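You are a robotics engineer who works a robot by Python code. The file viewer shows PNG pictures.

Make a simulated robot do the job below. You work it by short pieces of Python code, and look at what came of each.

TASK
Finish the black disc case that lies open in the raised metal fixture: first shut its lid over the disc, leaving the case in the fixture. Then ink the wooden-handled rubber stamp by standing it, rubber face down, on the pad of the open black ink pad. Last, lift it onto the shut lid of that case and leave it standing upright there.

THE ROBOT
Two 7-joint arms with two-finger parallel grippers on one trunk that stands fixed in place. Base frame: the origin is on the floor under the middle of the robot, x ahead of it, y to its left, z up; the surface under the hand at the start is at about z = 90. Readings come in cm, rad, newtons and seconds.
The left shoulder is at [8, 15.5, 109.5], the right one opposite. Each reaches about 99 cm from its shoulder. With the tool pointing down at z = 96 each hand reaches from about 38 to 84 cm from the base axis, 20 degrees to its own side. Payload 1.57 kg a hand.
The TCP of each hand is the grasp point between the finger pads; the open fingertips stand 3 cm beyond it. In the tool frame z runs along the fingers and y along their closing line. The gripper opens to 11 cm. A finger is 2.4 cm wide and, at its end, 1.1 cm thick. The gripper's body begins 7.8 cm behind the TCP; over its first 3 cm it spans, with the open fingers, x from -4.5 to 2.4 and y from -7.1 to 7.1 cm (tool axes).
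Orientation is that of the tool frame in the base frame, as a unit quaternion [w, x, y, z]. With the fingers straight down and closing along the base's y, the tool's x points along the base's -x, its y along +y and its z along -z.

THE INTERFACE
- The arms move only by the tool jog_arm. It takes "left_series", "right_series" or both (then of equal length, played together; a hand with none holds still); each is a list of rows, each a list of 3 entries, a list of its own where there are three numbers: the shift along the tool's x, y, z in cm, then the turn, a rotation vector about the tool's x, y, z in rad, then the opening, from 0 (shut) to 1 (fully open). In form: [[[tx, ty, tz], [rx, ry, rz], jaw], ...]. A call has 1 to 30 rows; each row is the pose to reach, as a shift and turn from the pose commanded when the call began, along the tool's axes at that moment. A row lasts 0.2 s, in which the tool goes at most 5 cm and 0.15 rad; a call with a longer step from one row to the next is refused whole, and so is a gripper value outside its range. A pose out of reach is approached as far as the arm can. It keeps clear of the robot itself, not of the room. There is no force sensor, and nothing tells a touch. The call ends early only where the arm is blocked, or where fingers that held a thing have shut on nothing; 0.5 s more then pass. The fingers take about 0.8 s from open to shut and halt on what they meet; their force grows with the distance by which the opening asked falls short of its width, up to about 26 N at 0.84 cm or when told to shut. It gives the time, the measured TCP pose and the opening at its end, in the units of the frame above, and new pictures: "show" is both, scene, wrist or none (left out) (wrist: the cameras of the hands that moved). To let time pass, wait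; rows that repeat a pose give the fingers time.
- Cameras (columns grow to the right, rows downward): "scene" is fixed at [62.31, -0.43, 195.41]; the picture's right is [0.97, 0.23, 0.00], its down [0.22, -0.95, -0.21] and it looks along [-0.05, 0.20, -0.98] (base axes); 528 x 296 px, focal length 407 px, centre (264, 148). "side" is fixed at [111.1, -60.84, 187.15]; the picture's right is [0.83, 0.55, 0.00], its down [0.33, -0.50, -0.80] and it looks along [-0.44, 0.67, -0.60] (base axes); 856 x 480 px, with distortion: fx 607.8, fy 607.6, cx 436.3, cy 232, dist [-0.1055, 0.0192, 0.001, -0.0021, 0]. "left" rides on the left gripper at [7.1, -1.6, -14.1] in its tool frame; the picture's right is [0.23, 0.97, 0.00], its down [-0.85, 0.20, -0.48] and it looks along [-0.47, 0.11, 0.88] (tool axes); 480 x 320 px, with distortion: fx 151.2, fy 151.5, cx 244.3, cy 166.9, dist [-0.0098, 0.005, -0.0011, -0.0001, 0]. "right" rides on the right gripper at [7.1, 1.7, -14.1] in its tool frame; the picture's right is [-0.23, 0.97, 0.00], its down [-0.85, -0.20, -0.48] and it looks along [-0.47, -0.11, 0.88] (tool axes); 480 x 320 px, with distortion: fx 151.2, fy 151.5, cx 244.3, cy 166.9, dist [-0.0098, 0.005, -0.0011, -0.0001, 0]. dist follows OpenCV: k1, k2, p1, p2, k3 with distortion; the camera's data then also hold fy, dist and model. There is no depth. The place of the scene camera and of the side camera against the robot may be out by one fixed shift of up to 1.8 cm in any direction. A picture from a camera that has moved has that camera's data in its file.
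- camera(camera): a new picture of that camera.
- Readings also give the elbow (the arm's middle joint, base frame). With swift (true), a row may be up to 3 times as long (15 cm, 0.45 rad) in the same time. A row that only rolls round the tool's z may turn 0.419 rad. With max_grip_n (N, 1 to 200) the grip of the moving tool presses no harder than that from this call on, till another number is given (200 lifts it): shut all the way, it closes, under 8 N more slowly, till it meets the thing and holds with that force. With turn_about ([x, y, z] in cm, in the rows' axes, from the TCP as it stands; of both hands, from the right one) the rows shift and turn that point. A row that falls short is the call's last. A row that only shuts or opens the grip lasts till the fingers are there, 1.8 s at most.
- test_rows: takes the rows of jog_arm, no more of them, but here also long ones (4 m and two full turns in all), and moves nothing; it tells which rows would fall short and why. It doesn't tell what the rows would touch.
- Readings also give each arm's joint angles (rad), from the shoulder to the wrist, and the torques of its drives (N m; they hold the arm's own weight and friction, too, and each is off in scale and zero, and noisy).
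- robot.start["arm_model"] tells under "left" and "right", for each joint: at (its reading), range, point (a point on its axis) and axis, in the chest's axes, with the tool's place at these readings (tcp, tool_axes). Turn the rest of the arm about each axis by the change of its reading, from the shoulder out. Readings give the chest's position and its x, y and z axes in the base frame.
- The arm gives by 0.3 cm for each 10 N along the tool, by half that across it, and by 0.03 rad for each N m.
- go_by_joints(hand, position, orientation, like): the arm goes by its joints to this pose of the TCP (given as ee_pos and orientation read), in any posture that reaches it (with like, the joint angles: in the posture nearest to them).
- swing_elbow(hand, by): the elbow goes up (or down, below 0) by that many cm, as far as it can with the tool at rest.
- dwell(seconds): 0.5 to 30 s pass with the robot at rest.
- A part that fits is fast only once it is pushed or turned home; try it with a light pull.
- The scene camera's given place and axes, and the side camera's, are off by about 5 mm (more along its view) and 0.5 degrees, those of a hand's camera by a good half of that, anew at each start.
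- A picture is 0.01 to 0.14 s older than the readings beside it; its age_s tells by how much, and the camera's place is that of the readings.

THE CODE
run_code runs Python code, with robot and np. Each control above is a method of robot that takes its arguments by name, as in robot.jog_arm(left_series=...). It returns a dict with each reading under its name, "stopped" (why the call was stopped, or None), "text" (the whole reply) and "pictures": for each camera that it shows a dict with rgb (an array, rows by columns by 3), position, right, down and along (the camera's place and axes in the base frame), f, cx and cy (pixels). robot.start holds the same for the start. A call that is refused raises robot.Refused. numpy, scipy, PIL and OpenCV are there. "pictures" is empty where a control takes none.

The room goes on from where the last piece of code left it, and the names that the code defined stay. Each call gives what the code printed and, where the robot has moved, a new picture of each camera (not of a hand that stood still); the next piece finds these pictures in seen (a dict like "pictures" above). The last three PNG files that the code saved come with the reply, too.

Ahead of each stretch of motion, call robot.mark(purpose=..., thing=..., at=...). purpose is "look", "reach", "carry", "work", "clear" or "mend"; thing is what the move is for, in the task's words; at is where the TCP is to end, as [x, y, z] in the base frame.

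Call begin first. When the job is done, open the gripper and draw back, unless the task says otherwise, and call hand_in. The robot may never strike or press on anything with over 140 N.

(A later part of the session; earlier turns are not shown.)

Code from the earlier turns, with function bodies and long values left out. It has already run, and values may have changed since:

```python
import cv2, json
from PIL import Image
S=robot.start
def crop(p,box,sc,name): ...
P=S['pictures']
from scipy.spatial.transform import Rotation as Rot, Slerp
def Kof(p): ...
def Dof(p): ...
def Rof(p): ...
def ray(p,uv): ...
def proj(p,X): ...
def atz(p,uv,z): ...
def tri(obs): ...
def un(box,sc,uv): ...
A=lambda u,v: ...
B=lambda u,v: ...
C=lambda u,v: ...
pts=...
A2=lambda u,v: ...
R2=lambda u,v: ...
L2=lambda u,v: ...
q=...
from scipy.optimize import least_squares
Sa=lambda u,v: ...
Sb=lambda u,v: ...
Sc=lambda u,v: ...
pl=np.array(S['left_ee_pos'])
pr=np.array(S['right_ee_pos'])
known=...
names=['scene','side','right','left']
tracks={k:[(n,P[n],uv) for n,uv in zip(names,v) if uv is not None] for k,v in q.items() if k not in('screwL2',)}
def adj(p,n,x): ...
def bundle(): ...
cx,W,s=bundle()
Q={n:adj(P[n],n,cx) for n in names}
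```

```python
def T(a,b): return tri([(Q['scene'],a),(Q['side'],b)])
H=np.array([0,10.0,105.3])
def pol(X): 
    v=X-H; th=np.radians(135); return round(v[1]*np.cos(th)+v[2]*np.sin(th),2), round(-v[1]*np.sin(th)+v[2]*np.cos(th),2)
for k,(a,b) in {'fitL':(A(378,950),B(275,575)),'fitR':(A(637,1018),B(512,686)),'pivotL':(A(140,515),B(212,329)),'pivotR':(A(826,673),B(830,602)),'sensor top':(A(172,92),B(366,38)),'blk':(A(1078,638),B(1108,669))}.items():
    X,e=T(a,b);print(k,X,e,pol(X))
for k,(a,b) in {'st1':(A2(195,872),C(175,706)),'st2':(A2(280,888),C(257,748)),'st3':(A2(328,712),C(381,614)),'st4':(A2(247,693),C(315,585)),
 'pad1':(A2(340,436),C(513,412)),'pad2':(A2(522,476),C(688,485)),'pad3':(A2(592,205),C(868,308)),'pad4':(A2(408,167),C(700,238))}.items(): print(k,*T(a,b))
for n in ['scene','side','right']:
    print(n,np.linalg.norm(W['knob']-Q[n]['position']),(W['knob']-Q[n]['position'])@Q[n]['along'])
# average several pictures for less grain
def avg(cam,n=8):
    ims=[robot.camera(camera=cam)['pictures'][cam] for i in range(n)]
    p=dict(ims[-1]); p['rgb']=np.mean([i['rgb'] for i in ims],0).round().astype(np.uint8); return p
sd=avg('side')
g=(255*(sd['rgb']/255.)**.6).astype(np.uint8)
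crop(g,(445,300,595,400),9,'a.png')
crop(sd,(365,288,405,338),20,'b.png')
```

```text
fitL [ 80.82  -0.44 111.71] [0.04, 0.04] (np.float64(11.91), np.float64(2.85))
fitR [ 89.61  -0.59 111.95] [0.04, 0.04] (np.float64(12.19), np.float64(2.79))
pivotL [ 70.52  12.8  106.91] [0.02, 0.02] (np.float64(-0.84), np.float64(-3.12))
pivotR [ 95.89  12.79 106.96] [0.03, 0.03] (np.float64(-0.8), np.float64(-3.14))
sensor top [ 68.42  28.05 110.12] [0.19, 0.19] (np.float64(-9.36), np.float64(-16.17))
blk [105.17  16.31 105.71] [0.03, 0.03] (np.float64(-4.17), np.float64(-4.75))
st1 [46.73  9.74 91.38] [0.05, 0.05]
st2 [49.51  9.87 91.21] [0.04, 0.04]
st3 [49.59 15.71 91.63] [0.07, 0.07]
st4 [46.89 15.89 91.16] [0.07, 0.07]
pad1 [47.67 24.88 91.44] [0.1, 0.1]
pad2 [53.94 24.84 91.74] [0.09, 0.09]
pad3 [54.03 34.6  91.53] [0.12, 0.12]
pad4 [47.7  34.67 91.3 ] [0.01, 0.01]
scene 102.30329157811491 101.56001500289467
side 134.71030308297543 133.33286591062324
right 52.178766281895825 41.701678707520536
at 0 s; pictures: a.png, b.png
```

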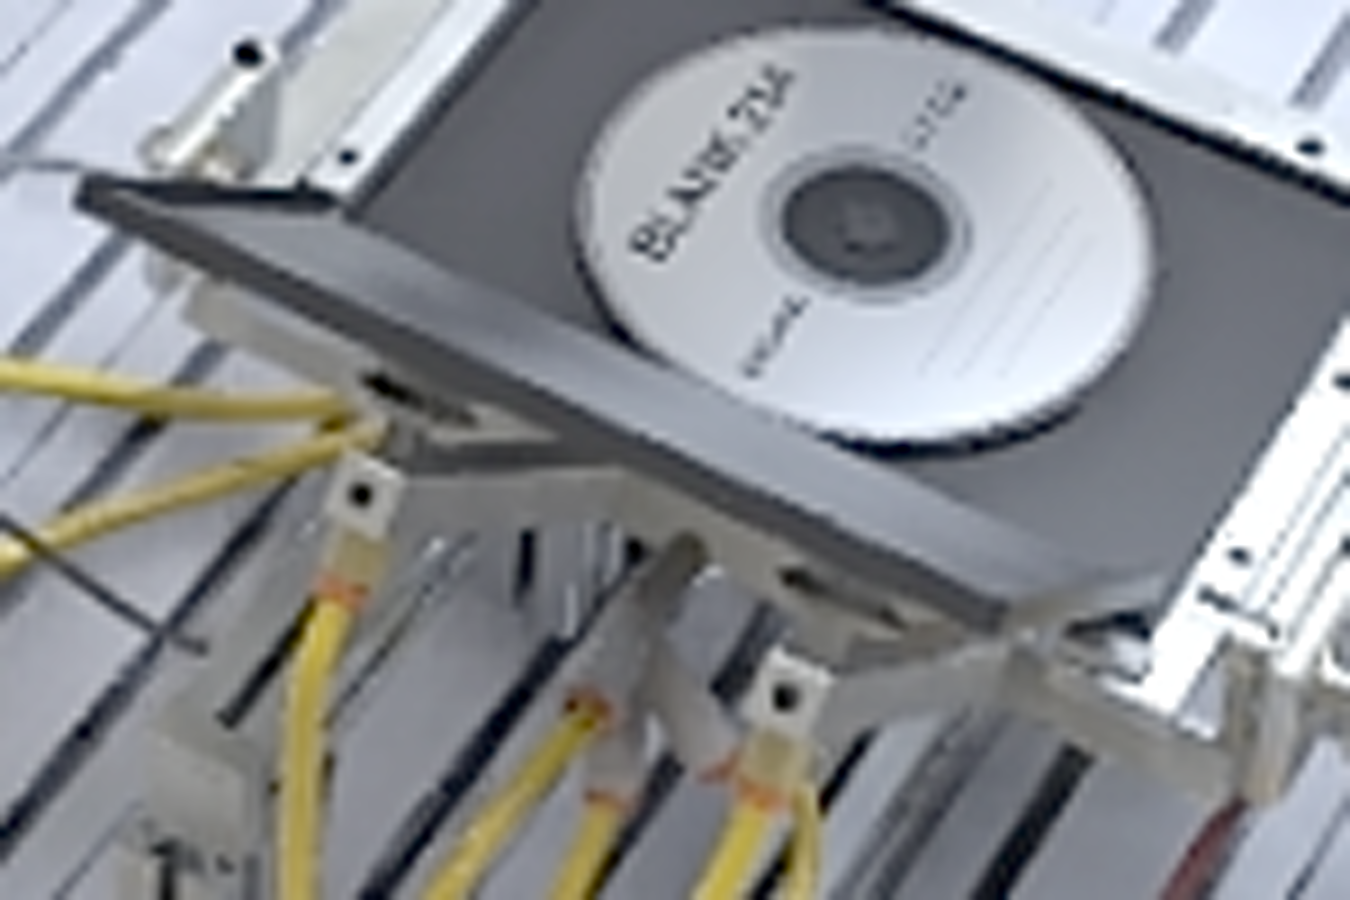

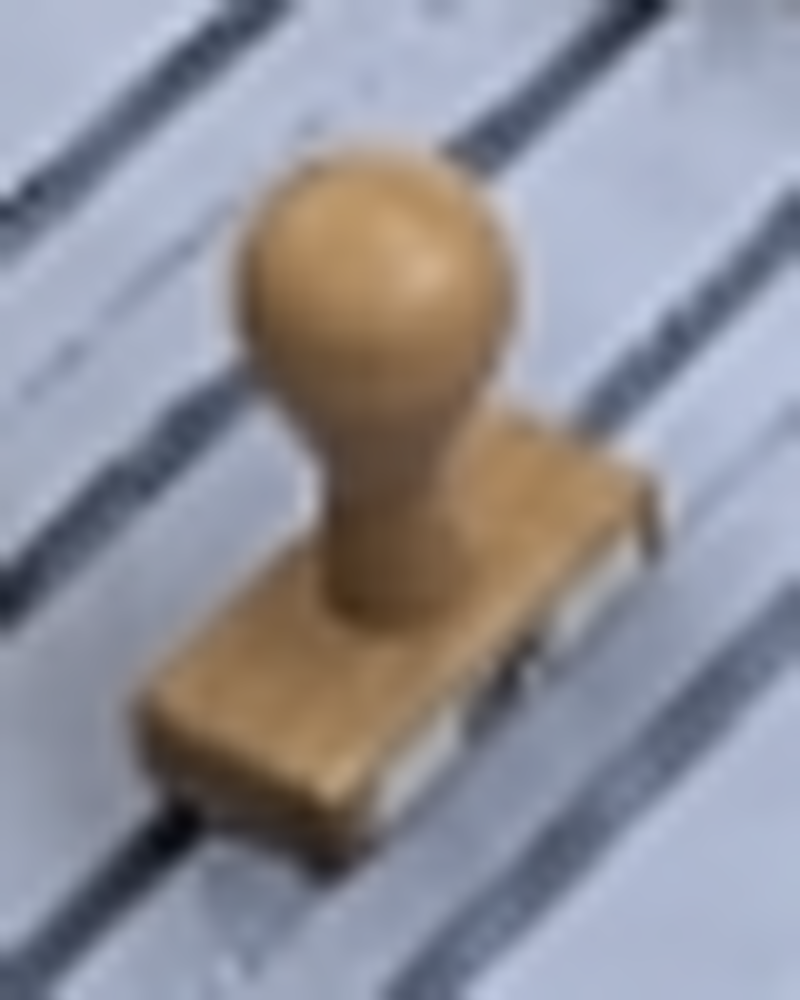

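```python
from scipy.interpolate import CubicSpline, PchipInterpolator
R0=np.diag([-1.,1,-1])
def ori(a,yaw=0,roll=0): return Rot.from_euler('z',yaw,degrees=True)*Rot.from_euler('y',-a,degrees=True)*Rot.from_matrix(R0)*Rot.from_euler('z',roll,degrees=True)
def qrot(q): return Rot.from_quat([q[1],q[2],q[3],q[0]])
cmd={h:(np.array(S[h+'_ee_pos'],float),qrot(S[h+'_orientation']),1.0) for h in('left','right')}
def rows_of(h,poses):
    p0,r0,_=cmd[h]
    return [[r0.inv().apply(np.array(p)-p0).tolist(),(r0.inv()*r).as_rotvec().tolist(),float(np.clip(j,0,1))] for p,r,j in poses]
def flow(start,wps,v=4.0,w=.13,nmin=3):
    al=[start]+list(wps)
    ps=np.array([a[0] for a in al],float); rv=np.array([(start[1].inv()*a[1]).as_rotvec() for a in al]); js=np.array([a[2] for a in al],float)
    d=[max(np.linalg.norm(ps[i+1]-ps[i])/v,(al[i][1].inv()*al[i+1][1]).magnitude()/w,1e-3) for i in range(len(al)-1)]
    s=np.concatenate([[0],np.cumsum(d)]); F=PchipInterpolator(s,np.c_[ps,rv,js])
    n=max(nmin,int(np.ceil(s[-1]+1.5)))
    while True:
        k=np.arange(n)+.5; vel=np.minimum(1,np.minimum(k,n-k)/2.0+.1); t=np.cumsum(vel)/vel.sum()*s[-1]
        out=[(y[:3],start[1]*Rot.from_rotvec(y[3:6]),y[6]) for y in F(t)]
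        a=[start]+out
        if all(np.linalg.norm(a[i+1][0]-a[i][0])<min(4.9,v*1.2) and (a[i][1].inv()*a[i+1][1]).magnitude()<.147 for i in range(n)): return out
        n+=1
def report(h,r):
    print('t',r['t'],'stopped',r['stopped'],'pos',r[h+'_ee_pos'],'cmd',cmd[h][0],'rot err',(cmd[h][1].inv()*qrot(r[h+'_orientation'])).as_rotvec()*57.3,'open',r[h+'_opening'])
    print(' q',r[h+'_joint angles'],'tau',r[h+'_joint torques'],'elbow',r[h+'_elbow'])
def play(h,poses,**kw):
    r=robot.jog_arm(**{h+'_series':rows_of(h,poses)},**kw)
    cmd[h]=(np.array(poses[-1][0],float),poses[-1][1],poses[-1][2])
    report(h,r)
    if r['stopped']:
        print(r['text']); cmd[h]=(np.array(r[h+'_ee_pos'],float),qrot(r[h+'_orientation']),poses[-1][2])
    return r
def test(h,poses): print(robot.test_rows(**{h+'_series':rows_of(h,poses)})['text'])
fing=np.array([[sx*1.2,sy*(1.1 if z>0 else 1.6),z] for sx in(-1,1) for sy in(-1,1) for z in np.arange(-7.75,3.01,.25)])
def lidpose(th,x,rr,a,yaw,gap=0):
    t=np.radians(th);u=np.array([0,np.cos(t),np.sin(t)]);n=np.array([0,-np.sin(t),np.cos(t)])
    R=ori(a,yaw); p=H+[x,0,0]+rr*u-R.apply([0,0,3]); X=p+R.apply(fing)
    m=(X[:,0]>73.8)&((X-H)@u<13.9)
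    return (p+n*(0.7+gap-((X[m]-H)@n).min()),R,0.)
pre=lidpose(135,76.3,11,70,30,1.2)
sweep=[lidpose(th,np.interp(th,[20,110],[82.5,76.3]),np.interp(th,[0,90],[11.5,11]),np.interp(th,[10,135],[40,70]),np.interp(th,[10,135],[26,30])) for th in [135,120,105,90,75,60,45,30,15,0]]
for s_ in [pre]+sweep: print(s_[0],s_[0]+s_[1].apply([0,0,3]))
near=(np.array([69.5,-5.2,112.5])-pre[1].apply([0,0,3]),pre[1],0.)
test('right',[near,pre]+sweep)
for a in (20,25,30):
    R=ori(a,0); test('left',[([48.1,12.8,105],R,.5),([47.5,12.8,97],R,.5),([50.2,29.7,98.5],R,.5),([55,25,118],R,.5),([83,17,118],R,.5),([83,17,113],R,.5)])
```

```text
[ 73.86  -1.67 111.62] [ 76.3   -0.26 110.59]
[ 73.86  -0.83 112.47] [ 76.3    0.58 111.44]
[ 73.91   1.17 114.89] [ 76.3    2.52 113.68]
[ 74.31   3.77 116.74] [ 76.64   5.06 115.37]
[ 75.41   6.81 117.84] [ 77.68   8.04 116.3 ]
[ 76.53  10.07 118.14] [ 78.71  11.24 116.44]
[ 77.65  13.   117.68] [ 79.74  14.09 115.83]
[ 78.78  15.68 116.5 ] [ 80.78  16.7  114.51]
[ 79.92  18.   114.6 ] [ 81.81  18.95 112.47]
[ 80.73  19.74 112.07] [ 82.5   20.61 109.82]
[ 80.77  20.65 109.07] [ 82.5   21.5  106.77]
every row is in reach
every row is in reach
every row is in reach
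every row is in reach
at 0 s; pictures: scene, side
```

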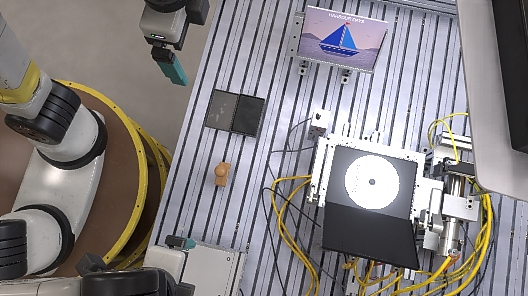

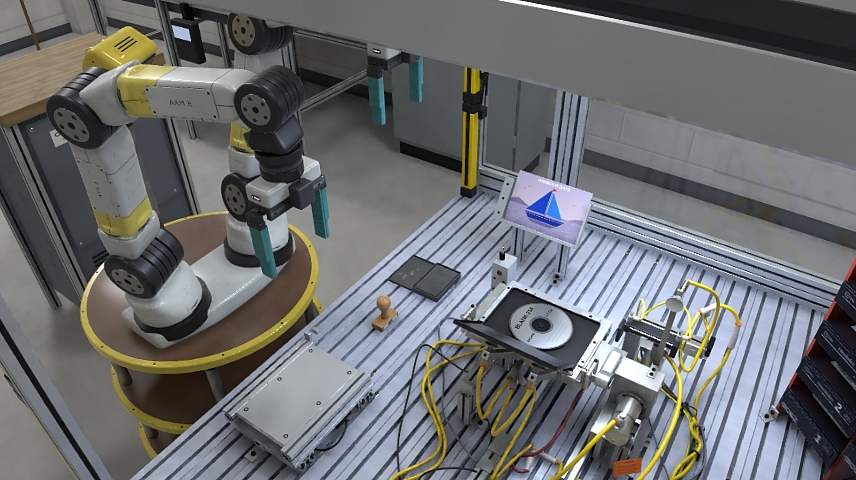

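```python
path=flow(cmd['right'],[near]); print(len(path))
robot.mark(purpose='reach',thing='lid of the black disc case',at=near[0].tolist())
r=play('right',path,show='both')
P1=r['pictures']
def gam(p,g=.65): return (255*(p['rgb']/255.)**g).astype(np.uint8)
crop(gam(P1['right']),(100,20,400,240),4,'a.png')
crop(gam(P1['side']),(360,260,620,420),5,'b.png')
```

```text
12
t 4.0 stopped None pos [67.08, -6.63, 113.63] cmd [ 67.06  -6.61 113.53] rot err [-0.31 -0.28  0.  ] open 0.01
 q [0.154, 0.258, 0.154, 2.185, 2.281, 0.562, -2.761] tau [-2.35, -15.5, 1.16, -7.03, 0.11, 1.18, -0.03] elbow [21.5, -22.93, 145.78]
Traceback (most recent call last):
  File "code7", line 8, in <module>
    crop(gam(P1['side']),(360,260,620,420),5,'b.png')
             ~~^^^^^^^^
KeyError: 'side'
at 4 s; pictures: scene, right, side, a.png
```

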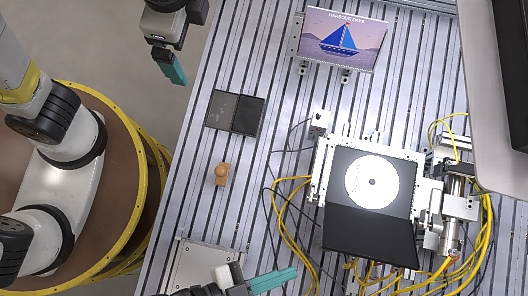

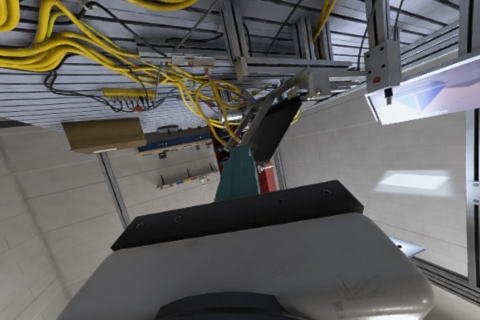

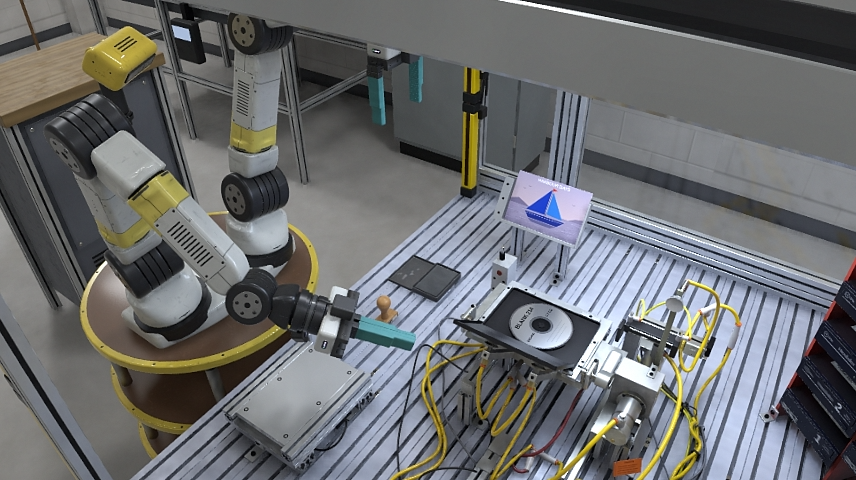

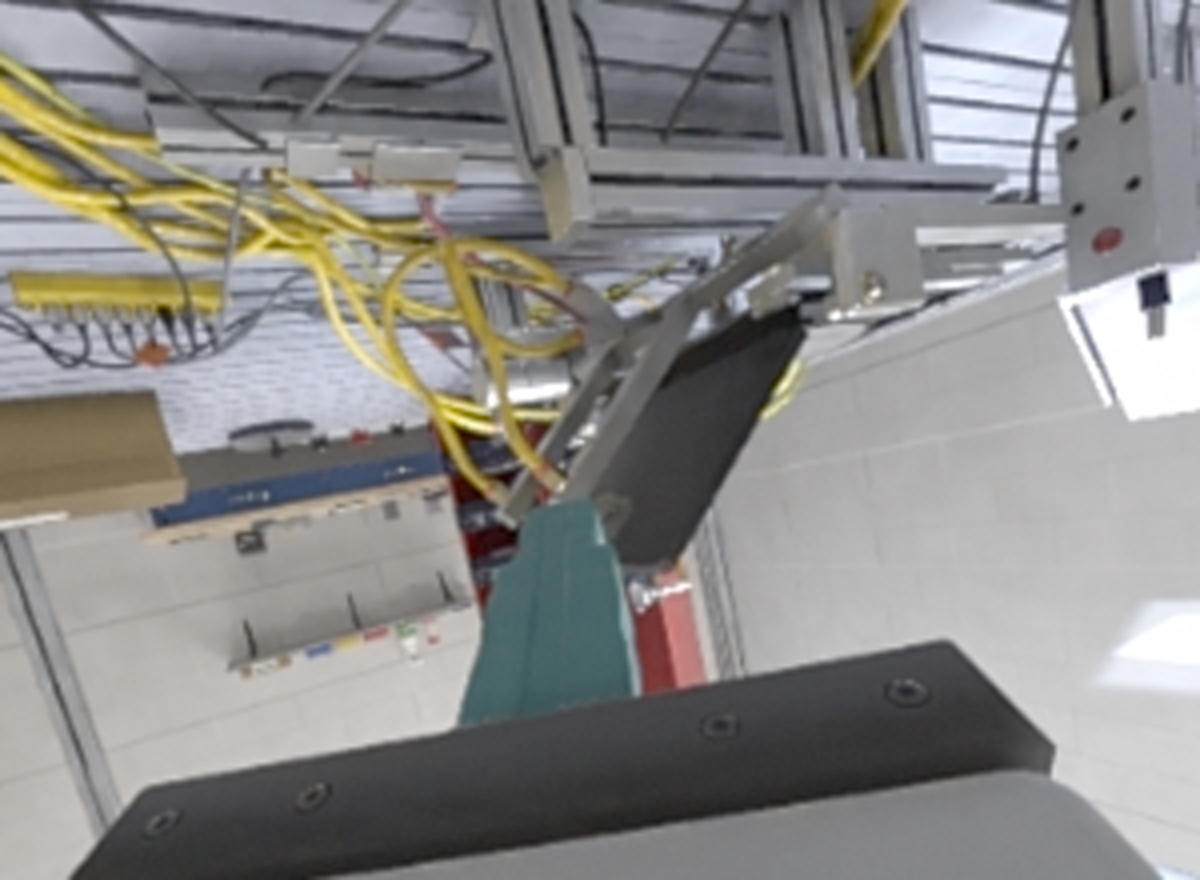

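```python
P1=dict(seen)
R3=lambda u,v:un((100,20),4,(u,v))
qr=adj(P1['right'],'right',cx)
print(proj(qr,W['red']),R3(1107,240))
print('corner',tri([(Q['scene'],pts['lidL'][0]),(Q['side'],pts['lidL'][1]),(qr,R3(672,567))]))
print('cup',tri([(qr,R3(612,515)),(Q['side'],un((445,300),9,(430,410)))]))
def atx(p,uv,x):
    o,d=ray(p,uv); return o+d*(x-o[0])/d[0]
for uv in [(672,567),(806,335),(795,310),(740,450)]: print(uv,atx(qr,R3(*uv),74))
def overlay(p,n,X,box,sc,name,g=.7):
    x0,y0,x1,y1=box
    c=cv2.resize(np.ascontiguousarray(gam(p,g)[y0:y1,x0:x1]),None,fx=sc,fy=sc,interpolation=cv2.INTER_CUBIC)
    for u,v in proj(adj(p,n,cx),X): cv2.circle(c,(int((u-x0+.5)*sc),int((v-y0+.5)*sc)),3,(255,0,0),-1)
    Image.fromarray(c).save(name)
def tips(r,h):
    o=r[h+'_opening']/2
    return np.array(r[h+'_ee_pos'])+qrot(r[h+'_orientation']).apply([[sx*1.2,sy*(o+t),3] for sx in(-1,1) for sy in(-1,1) for t in (0,1.1)])
overlay(P1['side'],'side',tips(r,'right'),(370,305,480,375),10,'a.png')
overlay(P1['scene'],'scene',tips(r,'right'),(260,235,350,296),10,'b.png')
test('right',[pre]+sweep)
```

```text
[[374.37  79.99]] (376.375, 79.625)
corner (array([ 73.84,   0.51, 115.19]), [0.3, 0.14, 0.39])
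cup (array([ 80.8 ,   2.05, 112.51]), [0.53, 0.53])
(672, 567) [ 74.     1.07 115.32]
(806, 335) [ 74.    10.88 106.58]
(795, 310) [ 74.    10.43 105.42]
(740, 450) [ 74.     5.78 111.15]
every row is in reach
at 4 s; pictures: scene, side, a.png, b.png
```

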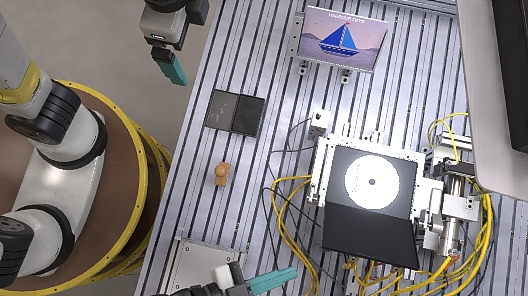

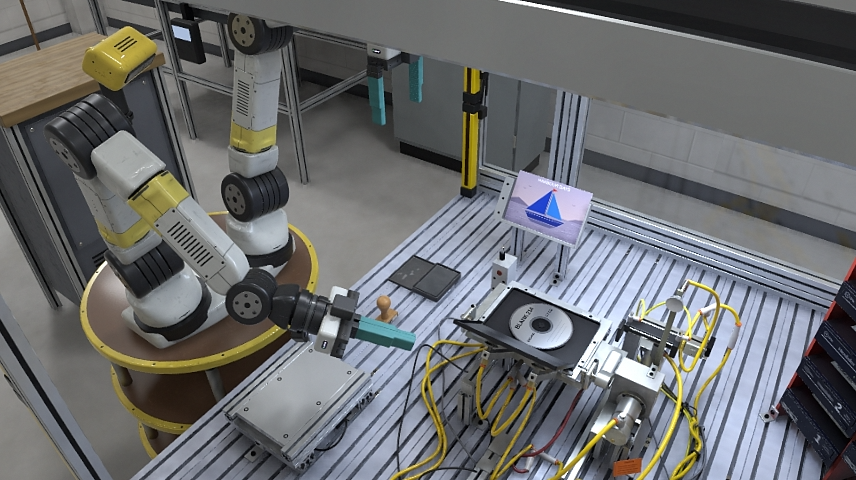

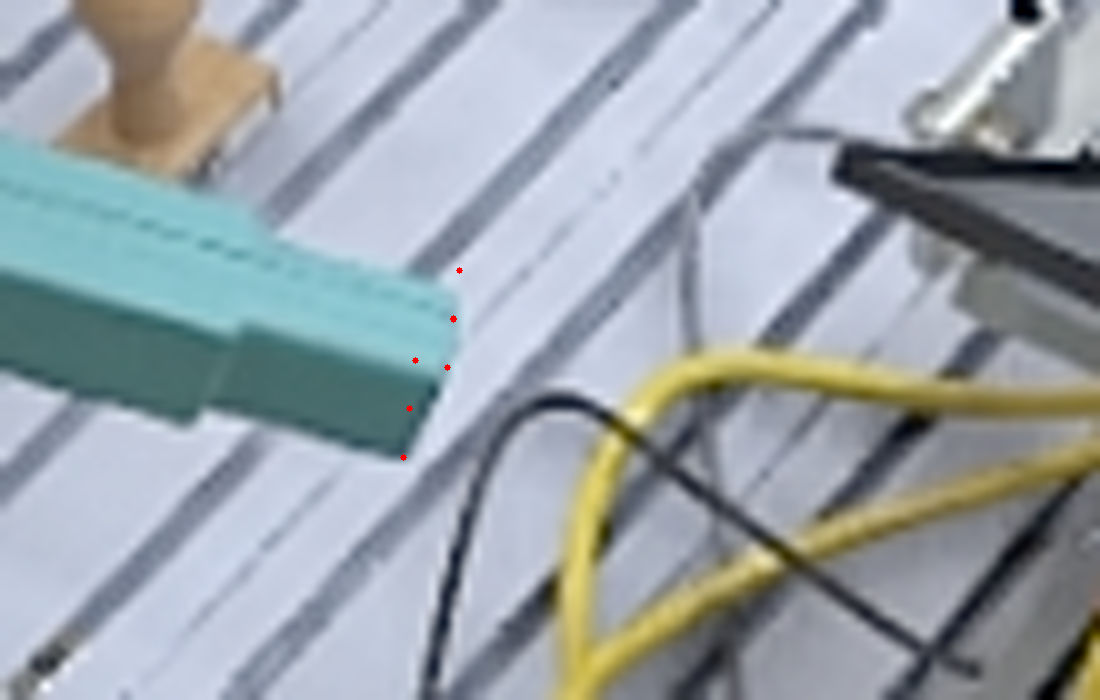

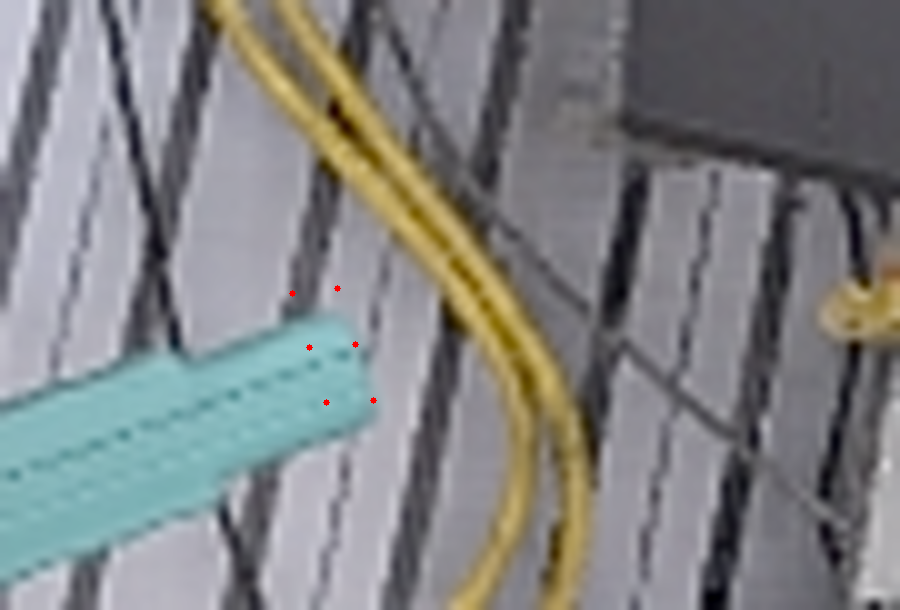

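```python
H=np.array([0,10.3,105.4])
def lp(th,gap=0): return lidpose(th,np.interp(th,[20,95],[82.5,76.3]),np.interp(th,[0,90],[11.3,11]),np.interp(th,[10,135],[40,70]),np.interp(th,[10,135],[26,30]),gap)
pre=lp(135,1.2)
robot.mark(purpose='reach',thing='lid of the black disc case',at=pre[0].tolist())
r=play('right',flow(cmd['right'],[pre],v=2.5))
if not r['stopped']:
    wp=[lp(t) for t in (135,125,112,100)]
    robot.mark(purpose='work',thing='lid of the black disc case',at=wp[-1][0].tolist())
    r=play('right',flow(cmd['right'],wp,v=1.1))
```

```text
t 5.7 stopped None pos [73.89, -1.32, 111.86] cmd [ 73.86  -1.37 111.72] rot err [-0.37 -0.39  0.05] open 0.01
 q [-0.133, 0.442, -0.049, 1.983, 2.386, 0.539, -2.756] tau [-3.5, -18.59, 0.47, -8.23, 0.11, 1.22, 0.05] elbow [28.25, -18.37, 143.26]
t 7.9 stopped None pos [73.86, 5.12, 117.66] cmd [ 73.99   5.04 117.29] rot err [ 0.04 -0.03  0.13] open 0.01
 q [-0.178, 0.38, 0.124, 1.813, 2.131, 0.098, -2.403] tau [-2.66, -17.81, 0.65, -9.31, 0.0, 0.79, 0.02] elbow [25.86, -17.28, 144.52]
at 8 s; pictures: scene, right, side
```

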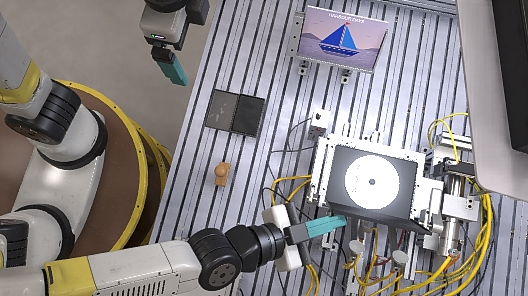

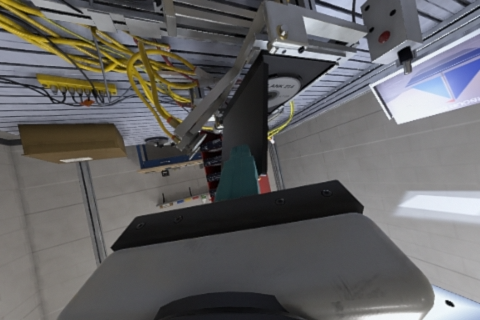

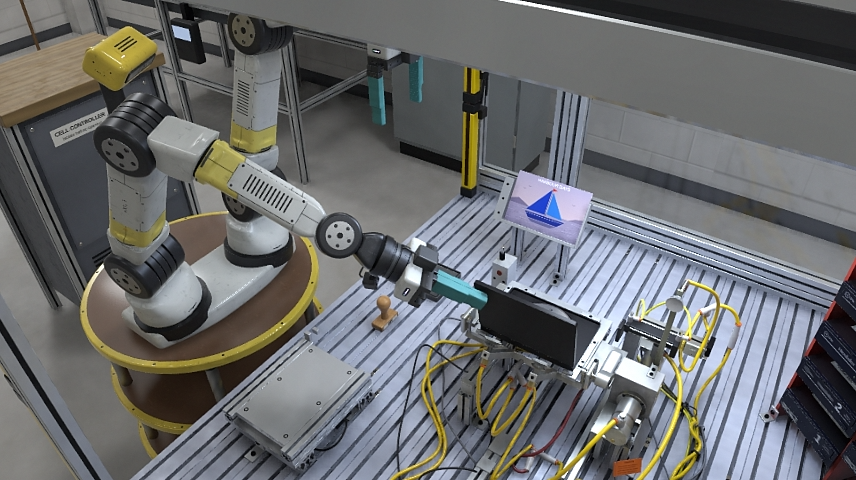

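```python
wp=[lp(t) for t in (88,75,60,45,30,15)]
path=flow(cmd['right'],wp,v=1.6); print(len(path))
tr=robot.test_rows(right_series=rows_of('right',path)); print(tr['text'])
if 'every row' in tr['text']:
    robot.mark(purpose='work',thing='lid of the black disc case',at=wp[-1][0].tolist())
    r=play('right',path)
```

```text
14
every row is in reach
t 11.3 stopped None pos [80.54, 20.08, 112.35] cmd [ 80.73  19.88 112.13] rot err [-0.08 -0.3  -0.27] open 0.01
 q [-0.208, 0.897, 0.623, 1.065, 2.213, -0.754, -2.658] tau [-3.6, -26.16, 4.18, -7.79, -0.57, 0.84, 0.07] elbow [39.37, -9.98, 132.54]
at 11 s; pictures: scene, right, side
```

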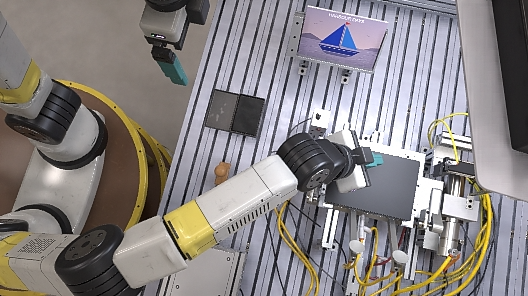

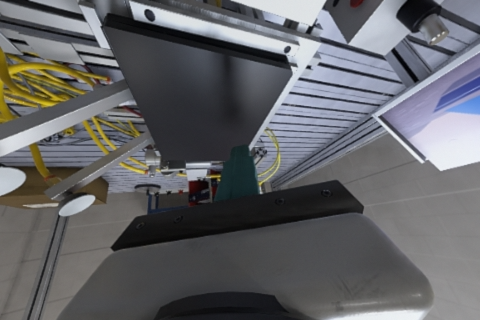

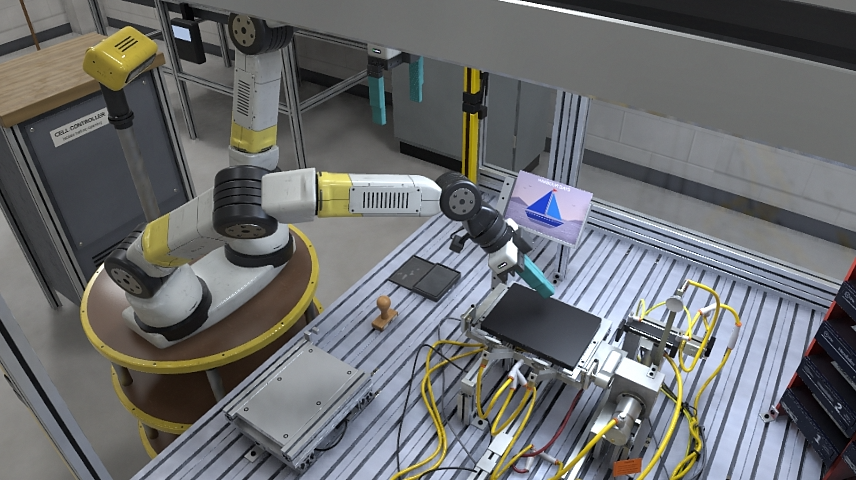

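```python
P2={n:avg(n,6) for n in ('scene','side','right')}; r2=r
crop(gam(P2['right'],.5),(90,0,330,170),6,'a.png')
crop(gam(P2['side'],.55),(465,265,625,385),8,'b.png')
crop(gam(P2['scene'],.7),(310,135,440,235),9,'c.png')
```

```text
at 11 s; pictures: a.png, b.png, c.png
```

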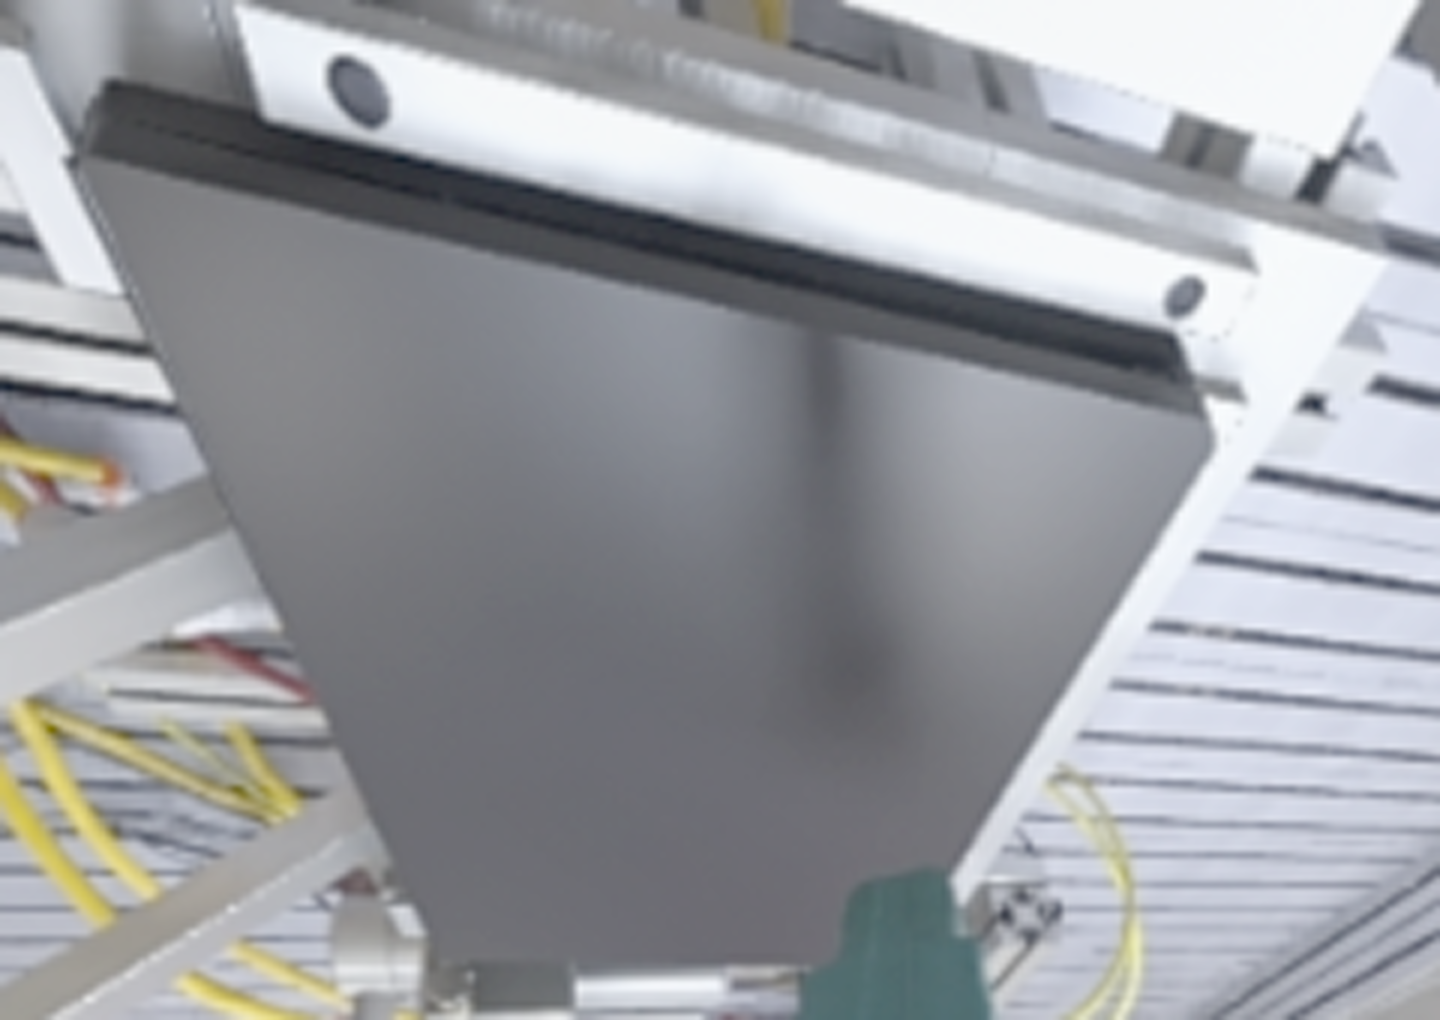

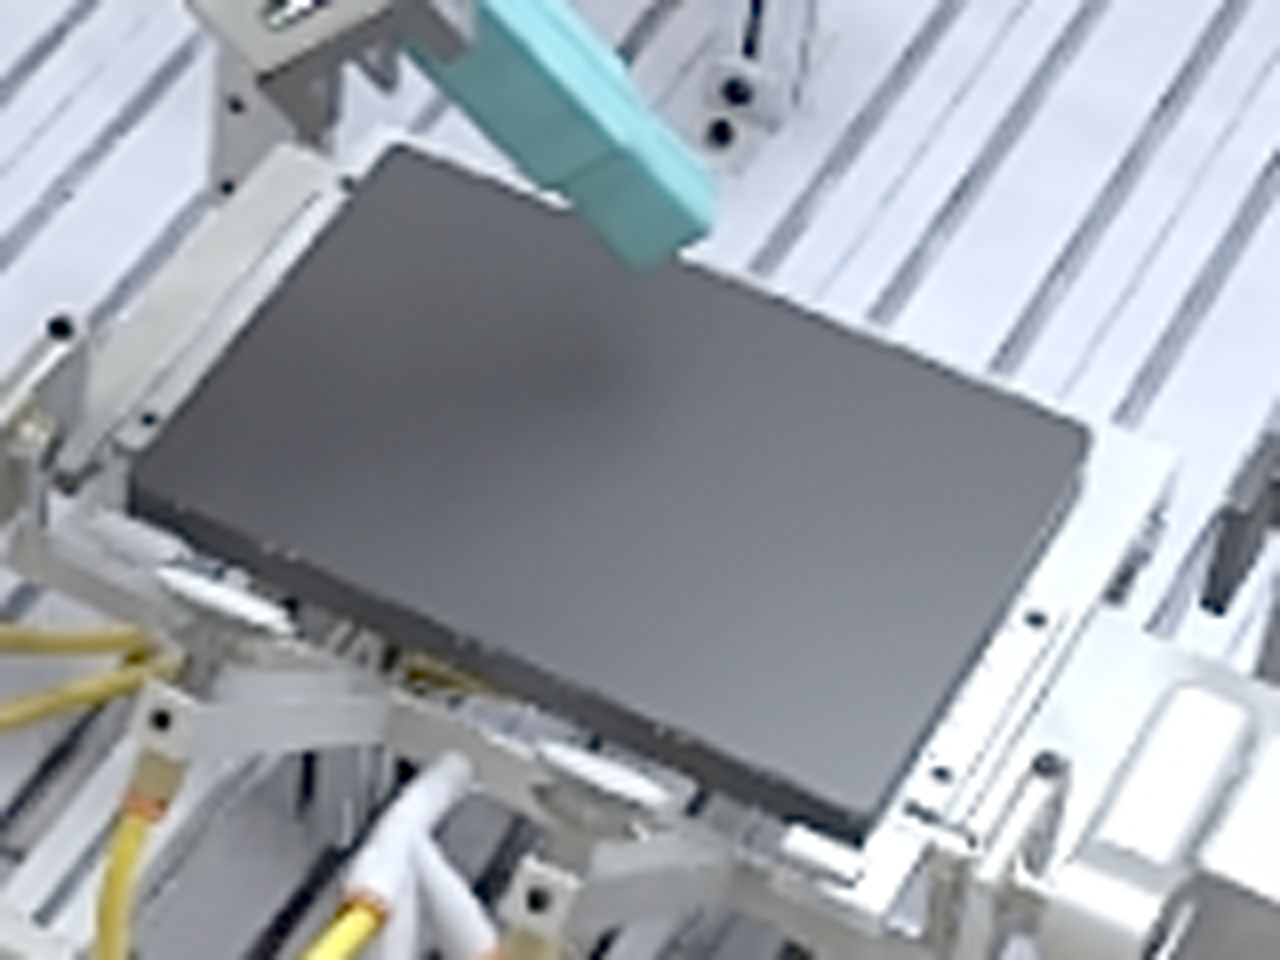

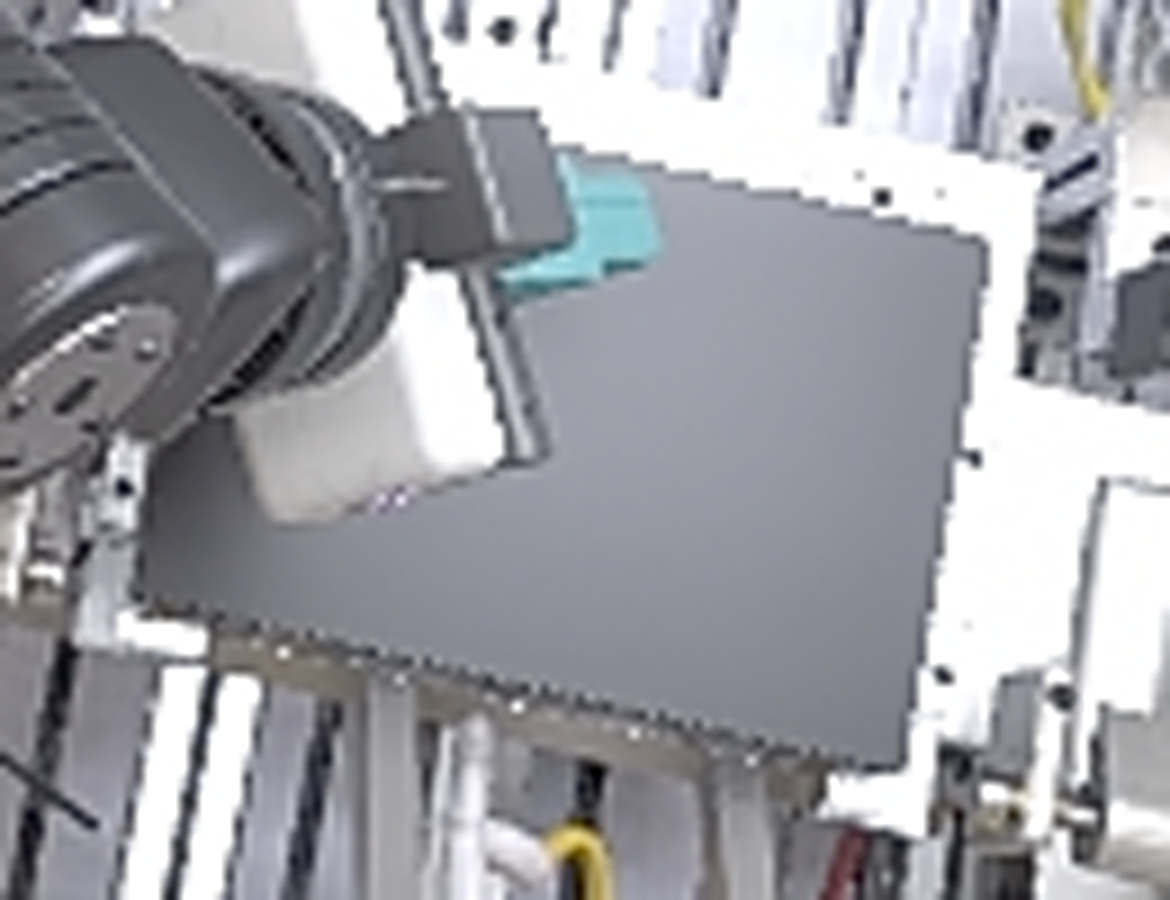

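```python
R4=lambda u,v:un((90,0),6,(u,v)); B4=lambda u,v:un((465,265),8,(u,v)); A4=lambda u,v:un((310,135),9,(u,v))
tracks['screwL'].append(('right',P2['right'],R4(359,92)))
tracks['screwL2'].append(('right',P2['right'],R4(1185,296)))
tracks['red'].append(('right',P1['right'],R3(1107,240)))
tp=np.array([67.08,-6.63,113.63])+near[1].apply([[-1.2,0,3],[1.2,-1.1,3]])
known+=[('scene',un((260,235),10,(360,355)),tp[0]),('side',un((370,305),10,(455,330)),tp[0]),('side',un((370,305),10,(403,461)),tp[1])]
tp=np.array(r2['right_ee_pos'])+qrot(r2['right_orientation']).apply([[-1.2,0,3],[1.2,-1.1,3],[-1.2,-1.1,3]])
known+=[('scene',A4(653,203),tp[0]),('side',B4(640,270),tp[1]),('side',B4(712,232),tp[2])]
cx,W,s=bundle(); Q={n:adj(P[n],n,cx) for n in names}
print(cx[:3],cx[3:].reshape(4,6)*[1,1,1,57,57,57],s.cost)
for k in W: print(k,W[k])
for n,uv,X in known: print(n,proj(Q[n],X)[0]-uv)
qr=adj(P2['right'],'right',cx)
print('hingeL top',tri([(qr,R4(78,157)),(Q['side'],B4(130,470)),(Q['scene'],A4(136,592))]))
print('farL top',tri([(qr,R4(1215,425)),(Q['side'],B4(392,141))]))
print('farR top',T(A4(990,238),B4(1093,428)),'hingeR',T(A4(903,765),B4(862,812)))
for uv in [(80,157),(92,120),(105,82),(1207,418),(1190,383),(1185,360),(1175,335)]: print(uv,atx(qr,R4(*uv),73.9))
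```

```text
[0.94 0.46 0.78] [[ 0.03 -0.25  0.01 -0.    0.61 -0.08]
 [-0.02  0.09 -0.72  0.25  0.43 -0.32]
 [ 0.13 -0.07 -0.02 -0.05 -0.21 -0.06]
 [ 0.05  0.03 -0.01  0.05 -0.05 -0.07]] 21.917772200686187
knob [48.01 12.78 96.2 ]
lid_far [39.91 35.05 90.92]
lid_near [39.95 24.32 90.47]
pad_far [54.1  35.05 91.72]
pad_near [54.14 24.54 91.45]
spot [42.69 27.39 90.47]
spot2 [43.79 31.57 90.36]
red [ 68.91  26.24 104.88]
farL [ 73.76  23.4  105.26]
hub [ 83.14  16.97 105.2 ]
screwL [ 72.93  12.82 105.17]
screwL2 [ 72.88  22.79 105.22]
screwR [ 93.37  18.4  105.05]
screwR2 [ 93.41  12.89 105.1 ]
screwfar [ 90.15  24.41 105.11]
scene [-0.32 -0.48]
scene [0.97 0.08]
side [ 0.26 -0.82]
side [ 1.1  -0.02]
side [-0.02 -0.25]
side [0.27 0.05]
side [-0.5 -0.3]
side [0.31 0.9 ]
side [-0.53  0.2 ]
side [-0.14  0.28]
scene [ 0.08 -0.35]
side [ 0.13 -0.66]
side [0.24 0.15]
scene [-0.3   0.63]
side [-0.97  0.32]
side [ 0.5  -0.41]
hingeL top (array([ 73.69,  10.33, 105.98]), [0.06, 0.1, 0.06])
farL top (array([ 73.7 ,  23.44, 106.52]), [0.02, 0.02])
farR top (array([ 92.49,  23.64, 106.4 ]), [0.0, 0.0]) hingeR (array([ 92.55,  10.42, 105.7 ]), [0.06, 0.06])
(80, 157) [ 73.9   10.14 105.56]
(92, 120) [ 73.9   10.15 104.92]
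(105, 82) [ 73.9   10.17 104.22]
(1207, 418) [ 73.9   23.55 106.06]
(1190, 383) [ 73.9   23.47 105.33]
(1185, 360) [ 73.9   23.54 104.8 ]
(1175, 335) [ 73.9   23.53 104.24]
at 11 s; pictures: none, as the robot has not moved
```

```python
Rp=ori(40,26)
def edge(x,y,z): return (np.array([x,y,z])-Rp.apply([1.2,0,3]),Rp,0.)
path=flow(cmd['right'],[edge(82.8,21.8,106.9)],v=1.2)+[edge(82.8,21.8,z) for z in (106.4,106.0,105.65,105.4)]
robot.mark(purpose='work',thing='lid of the black disc case',at=path[-1][0].tolist())
r=play('right',path)
P3={n:avg(n,4) for n in ('side','right')}; r3=r
crop(gam(P3['right'],.5),(60,0,330,170),5,'a.png')
crop(gam(P3['side'],.55),(465,265,625,385),8,'b.png')
print(np.array(r['right_ee_pos'])+qrot(r['right_orientation']).apply([1.2,0,3]))
```

```text
t 13.3 stopped None pos [81.78, 21.52, 109.08] cmd [ 81.89  21.36 108.47] rot err [-0.2  -0.49 -0.16] open 0.01
 q [-0.232, 0.984, 0.621, 0.986, 2.194, -0.759, -2.669] tau [-2.58, -23.15, 2.47, -5.5, -0.44, 0.08, 0.08] elbow [40.84, -8.26, 129.93]
[ 82.71  21.98 106.02]
at 13 s; pictures: scene, right, side, a.png, b.png
```

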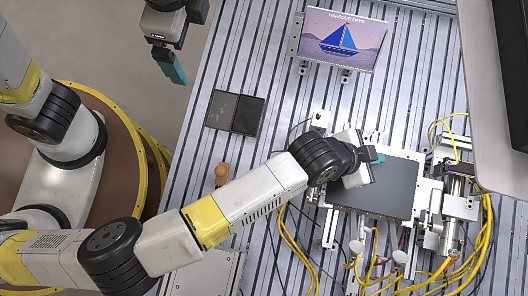

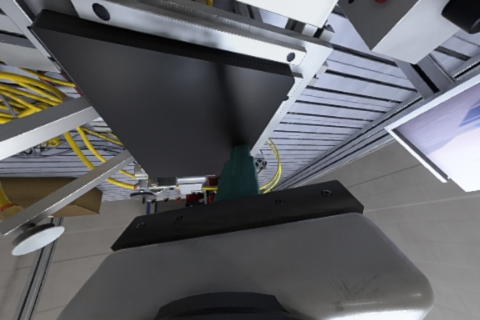

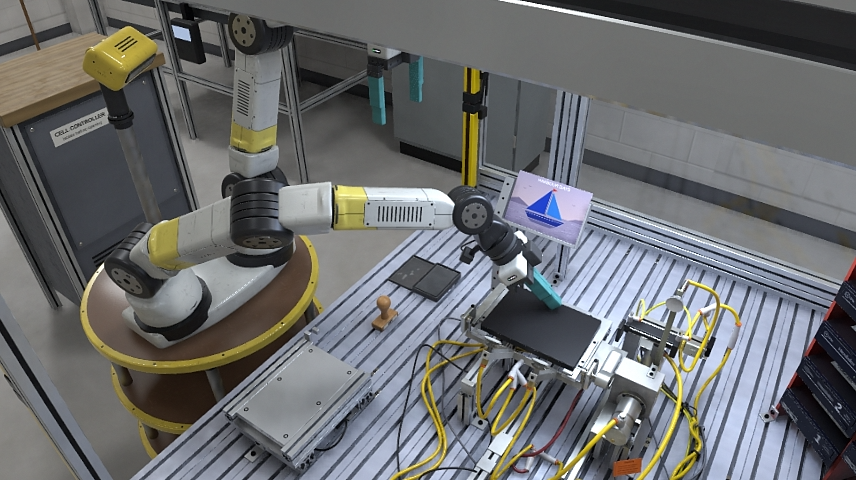

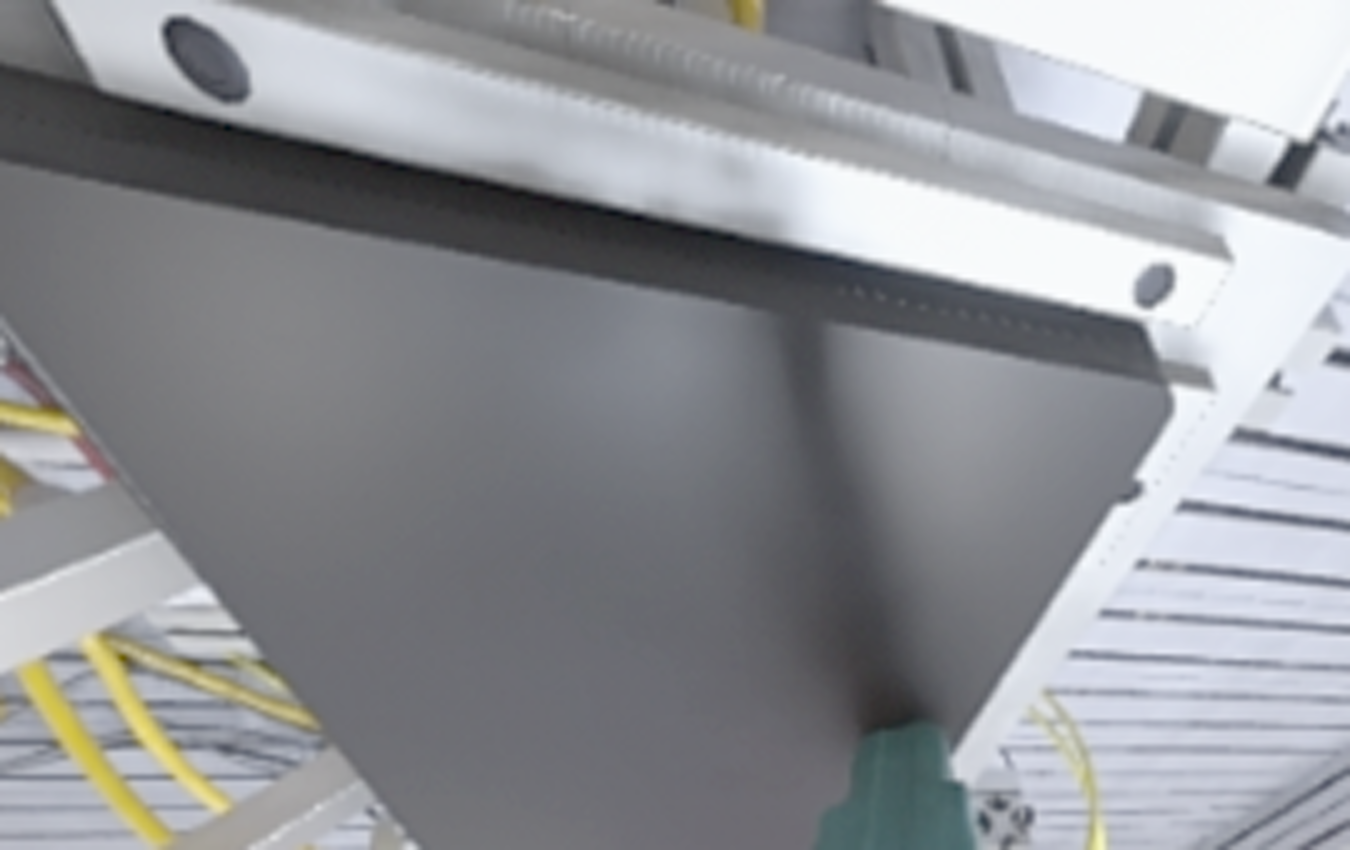

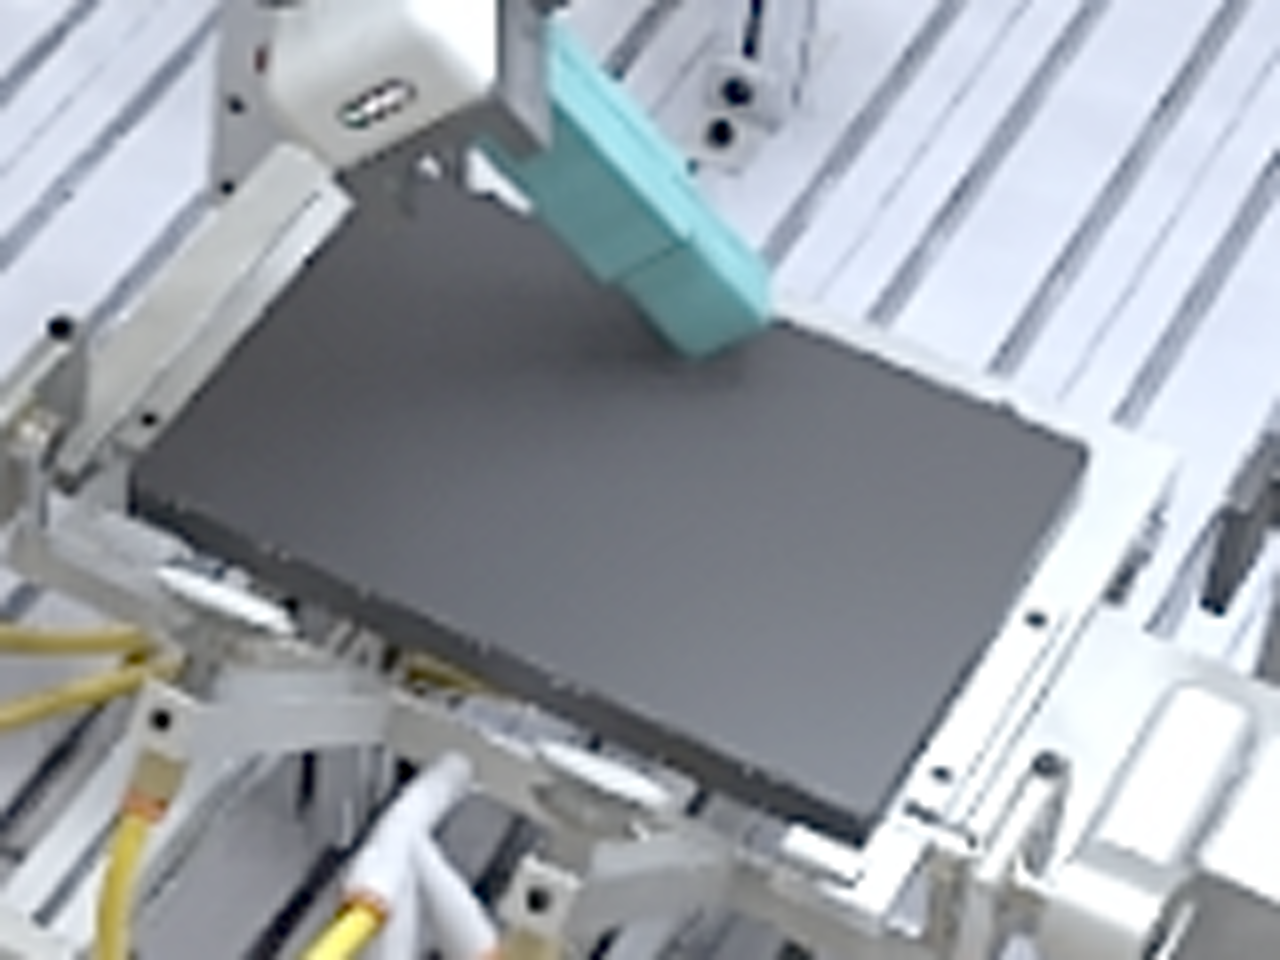

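```python
path=[edge(82.8,21.8,z) for z in (105.2,105.0)]
robot.mark(purpose='work',thing='lid of the black disc case',at=path[-1][0].tolist())
r=play('right',path)
P4={n:avg(n,4) for n in ('side','right')}; r4=r
crop(gam(P4['right'],.5),(60,0,330,170),5,'a.png')
crop(gam(P4['side'],.55),(465,265,625,385),8,'b.png')
print(np.array(r['right_ee_pos'])+qrot(r['right_orientation']).apply([1.2,0,3]))
```

```text
t 14.1 stopped None pos [81.76, 21.5, 109.05] cmd [ 81.89  21.36 108.07] rot err [-0.37 -0.79 -0.13] open 0.01
 q [-0.244, 0.974, 0.581, 0.998, 2.227, -0.733, -2.674] tau [-1.64, -17.28, 0.53, -2.1, 0.07, -1.26, 0.09] elbow [40.79, -8.51, 129.98]
[ 82.7   21.98 105.99]
at 14 s; pictures: scene, side, a.png, b.png
```

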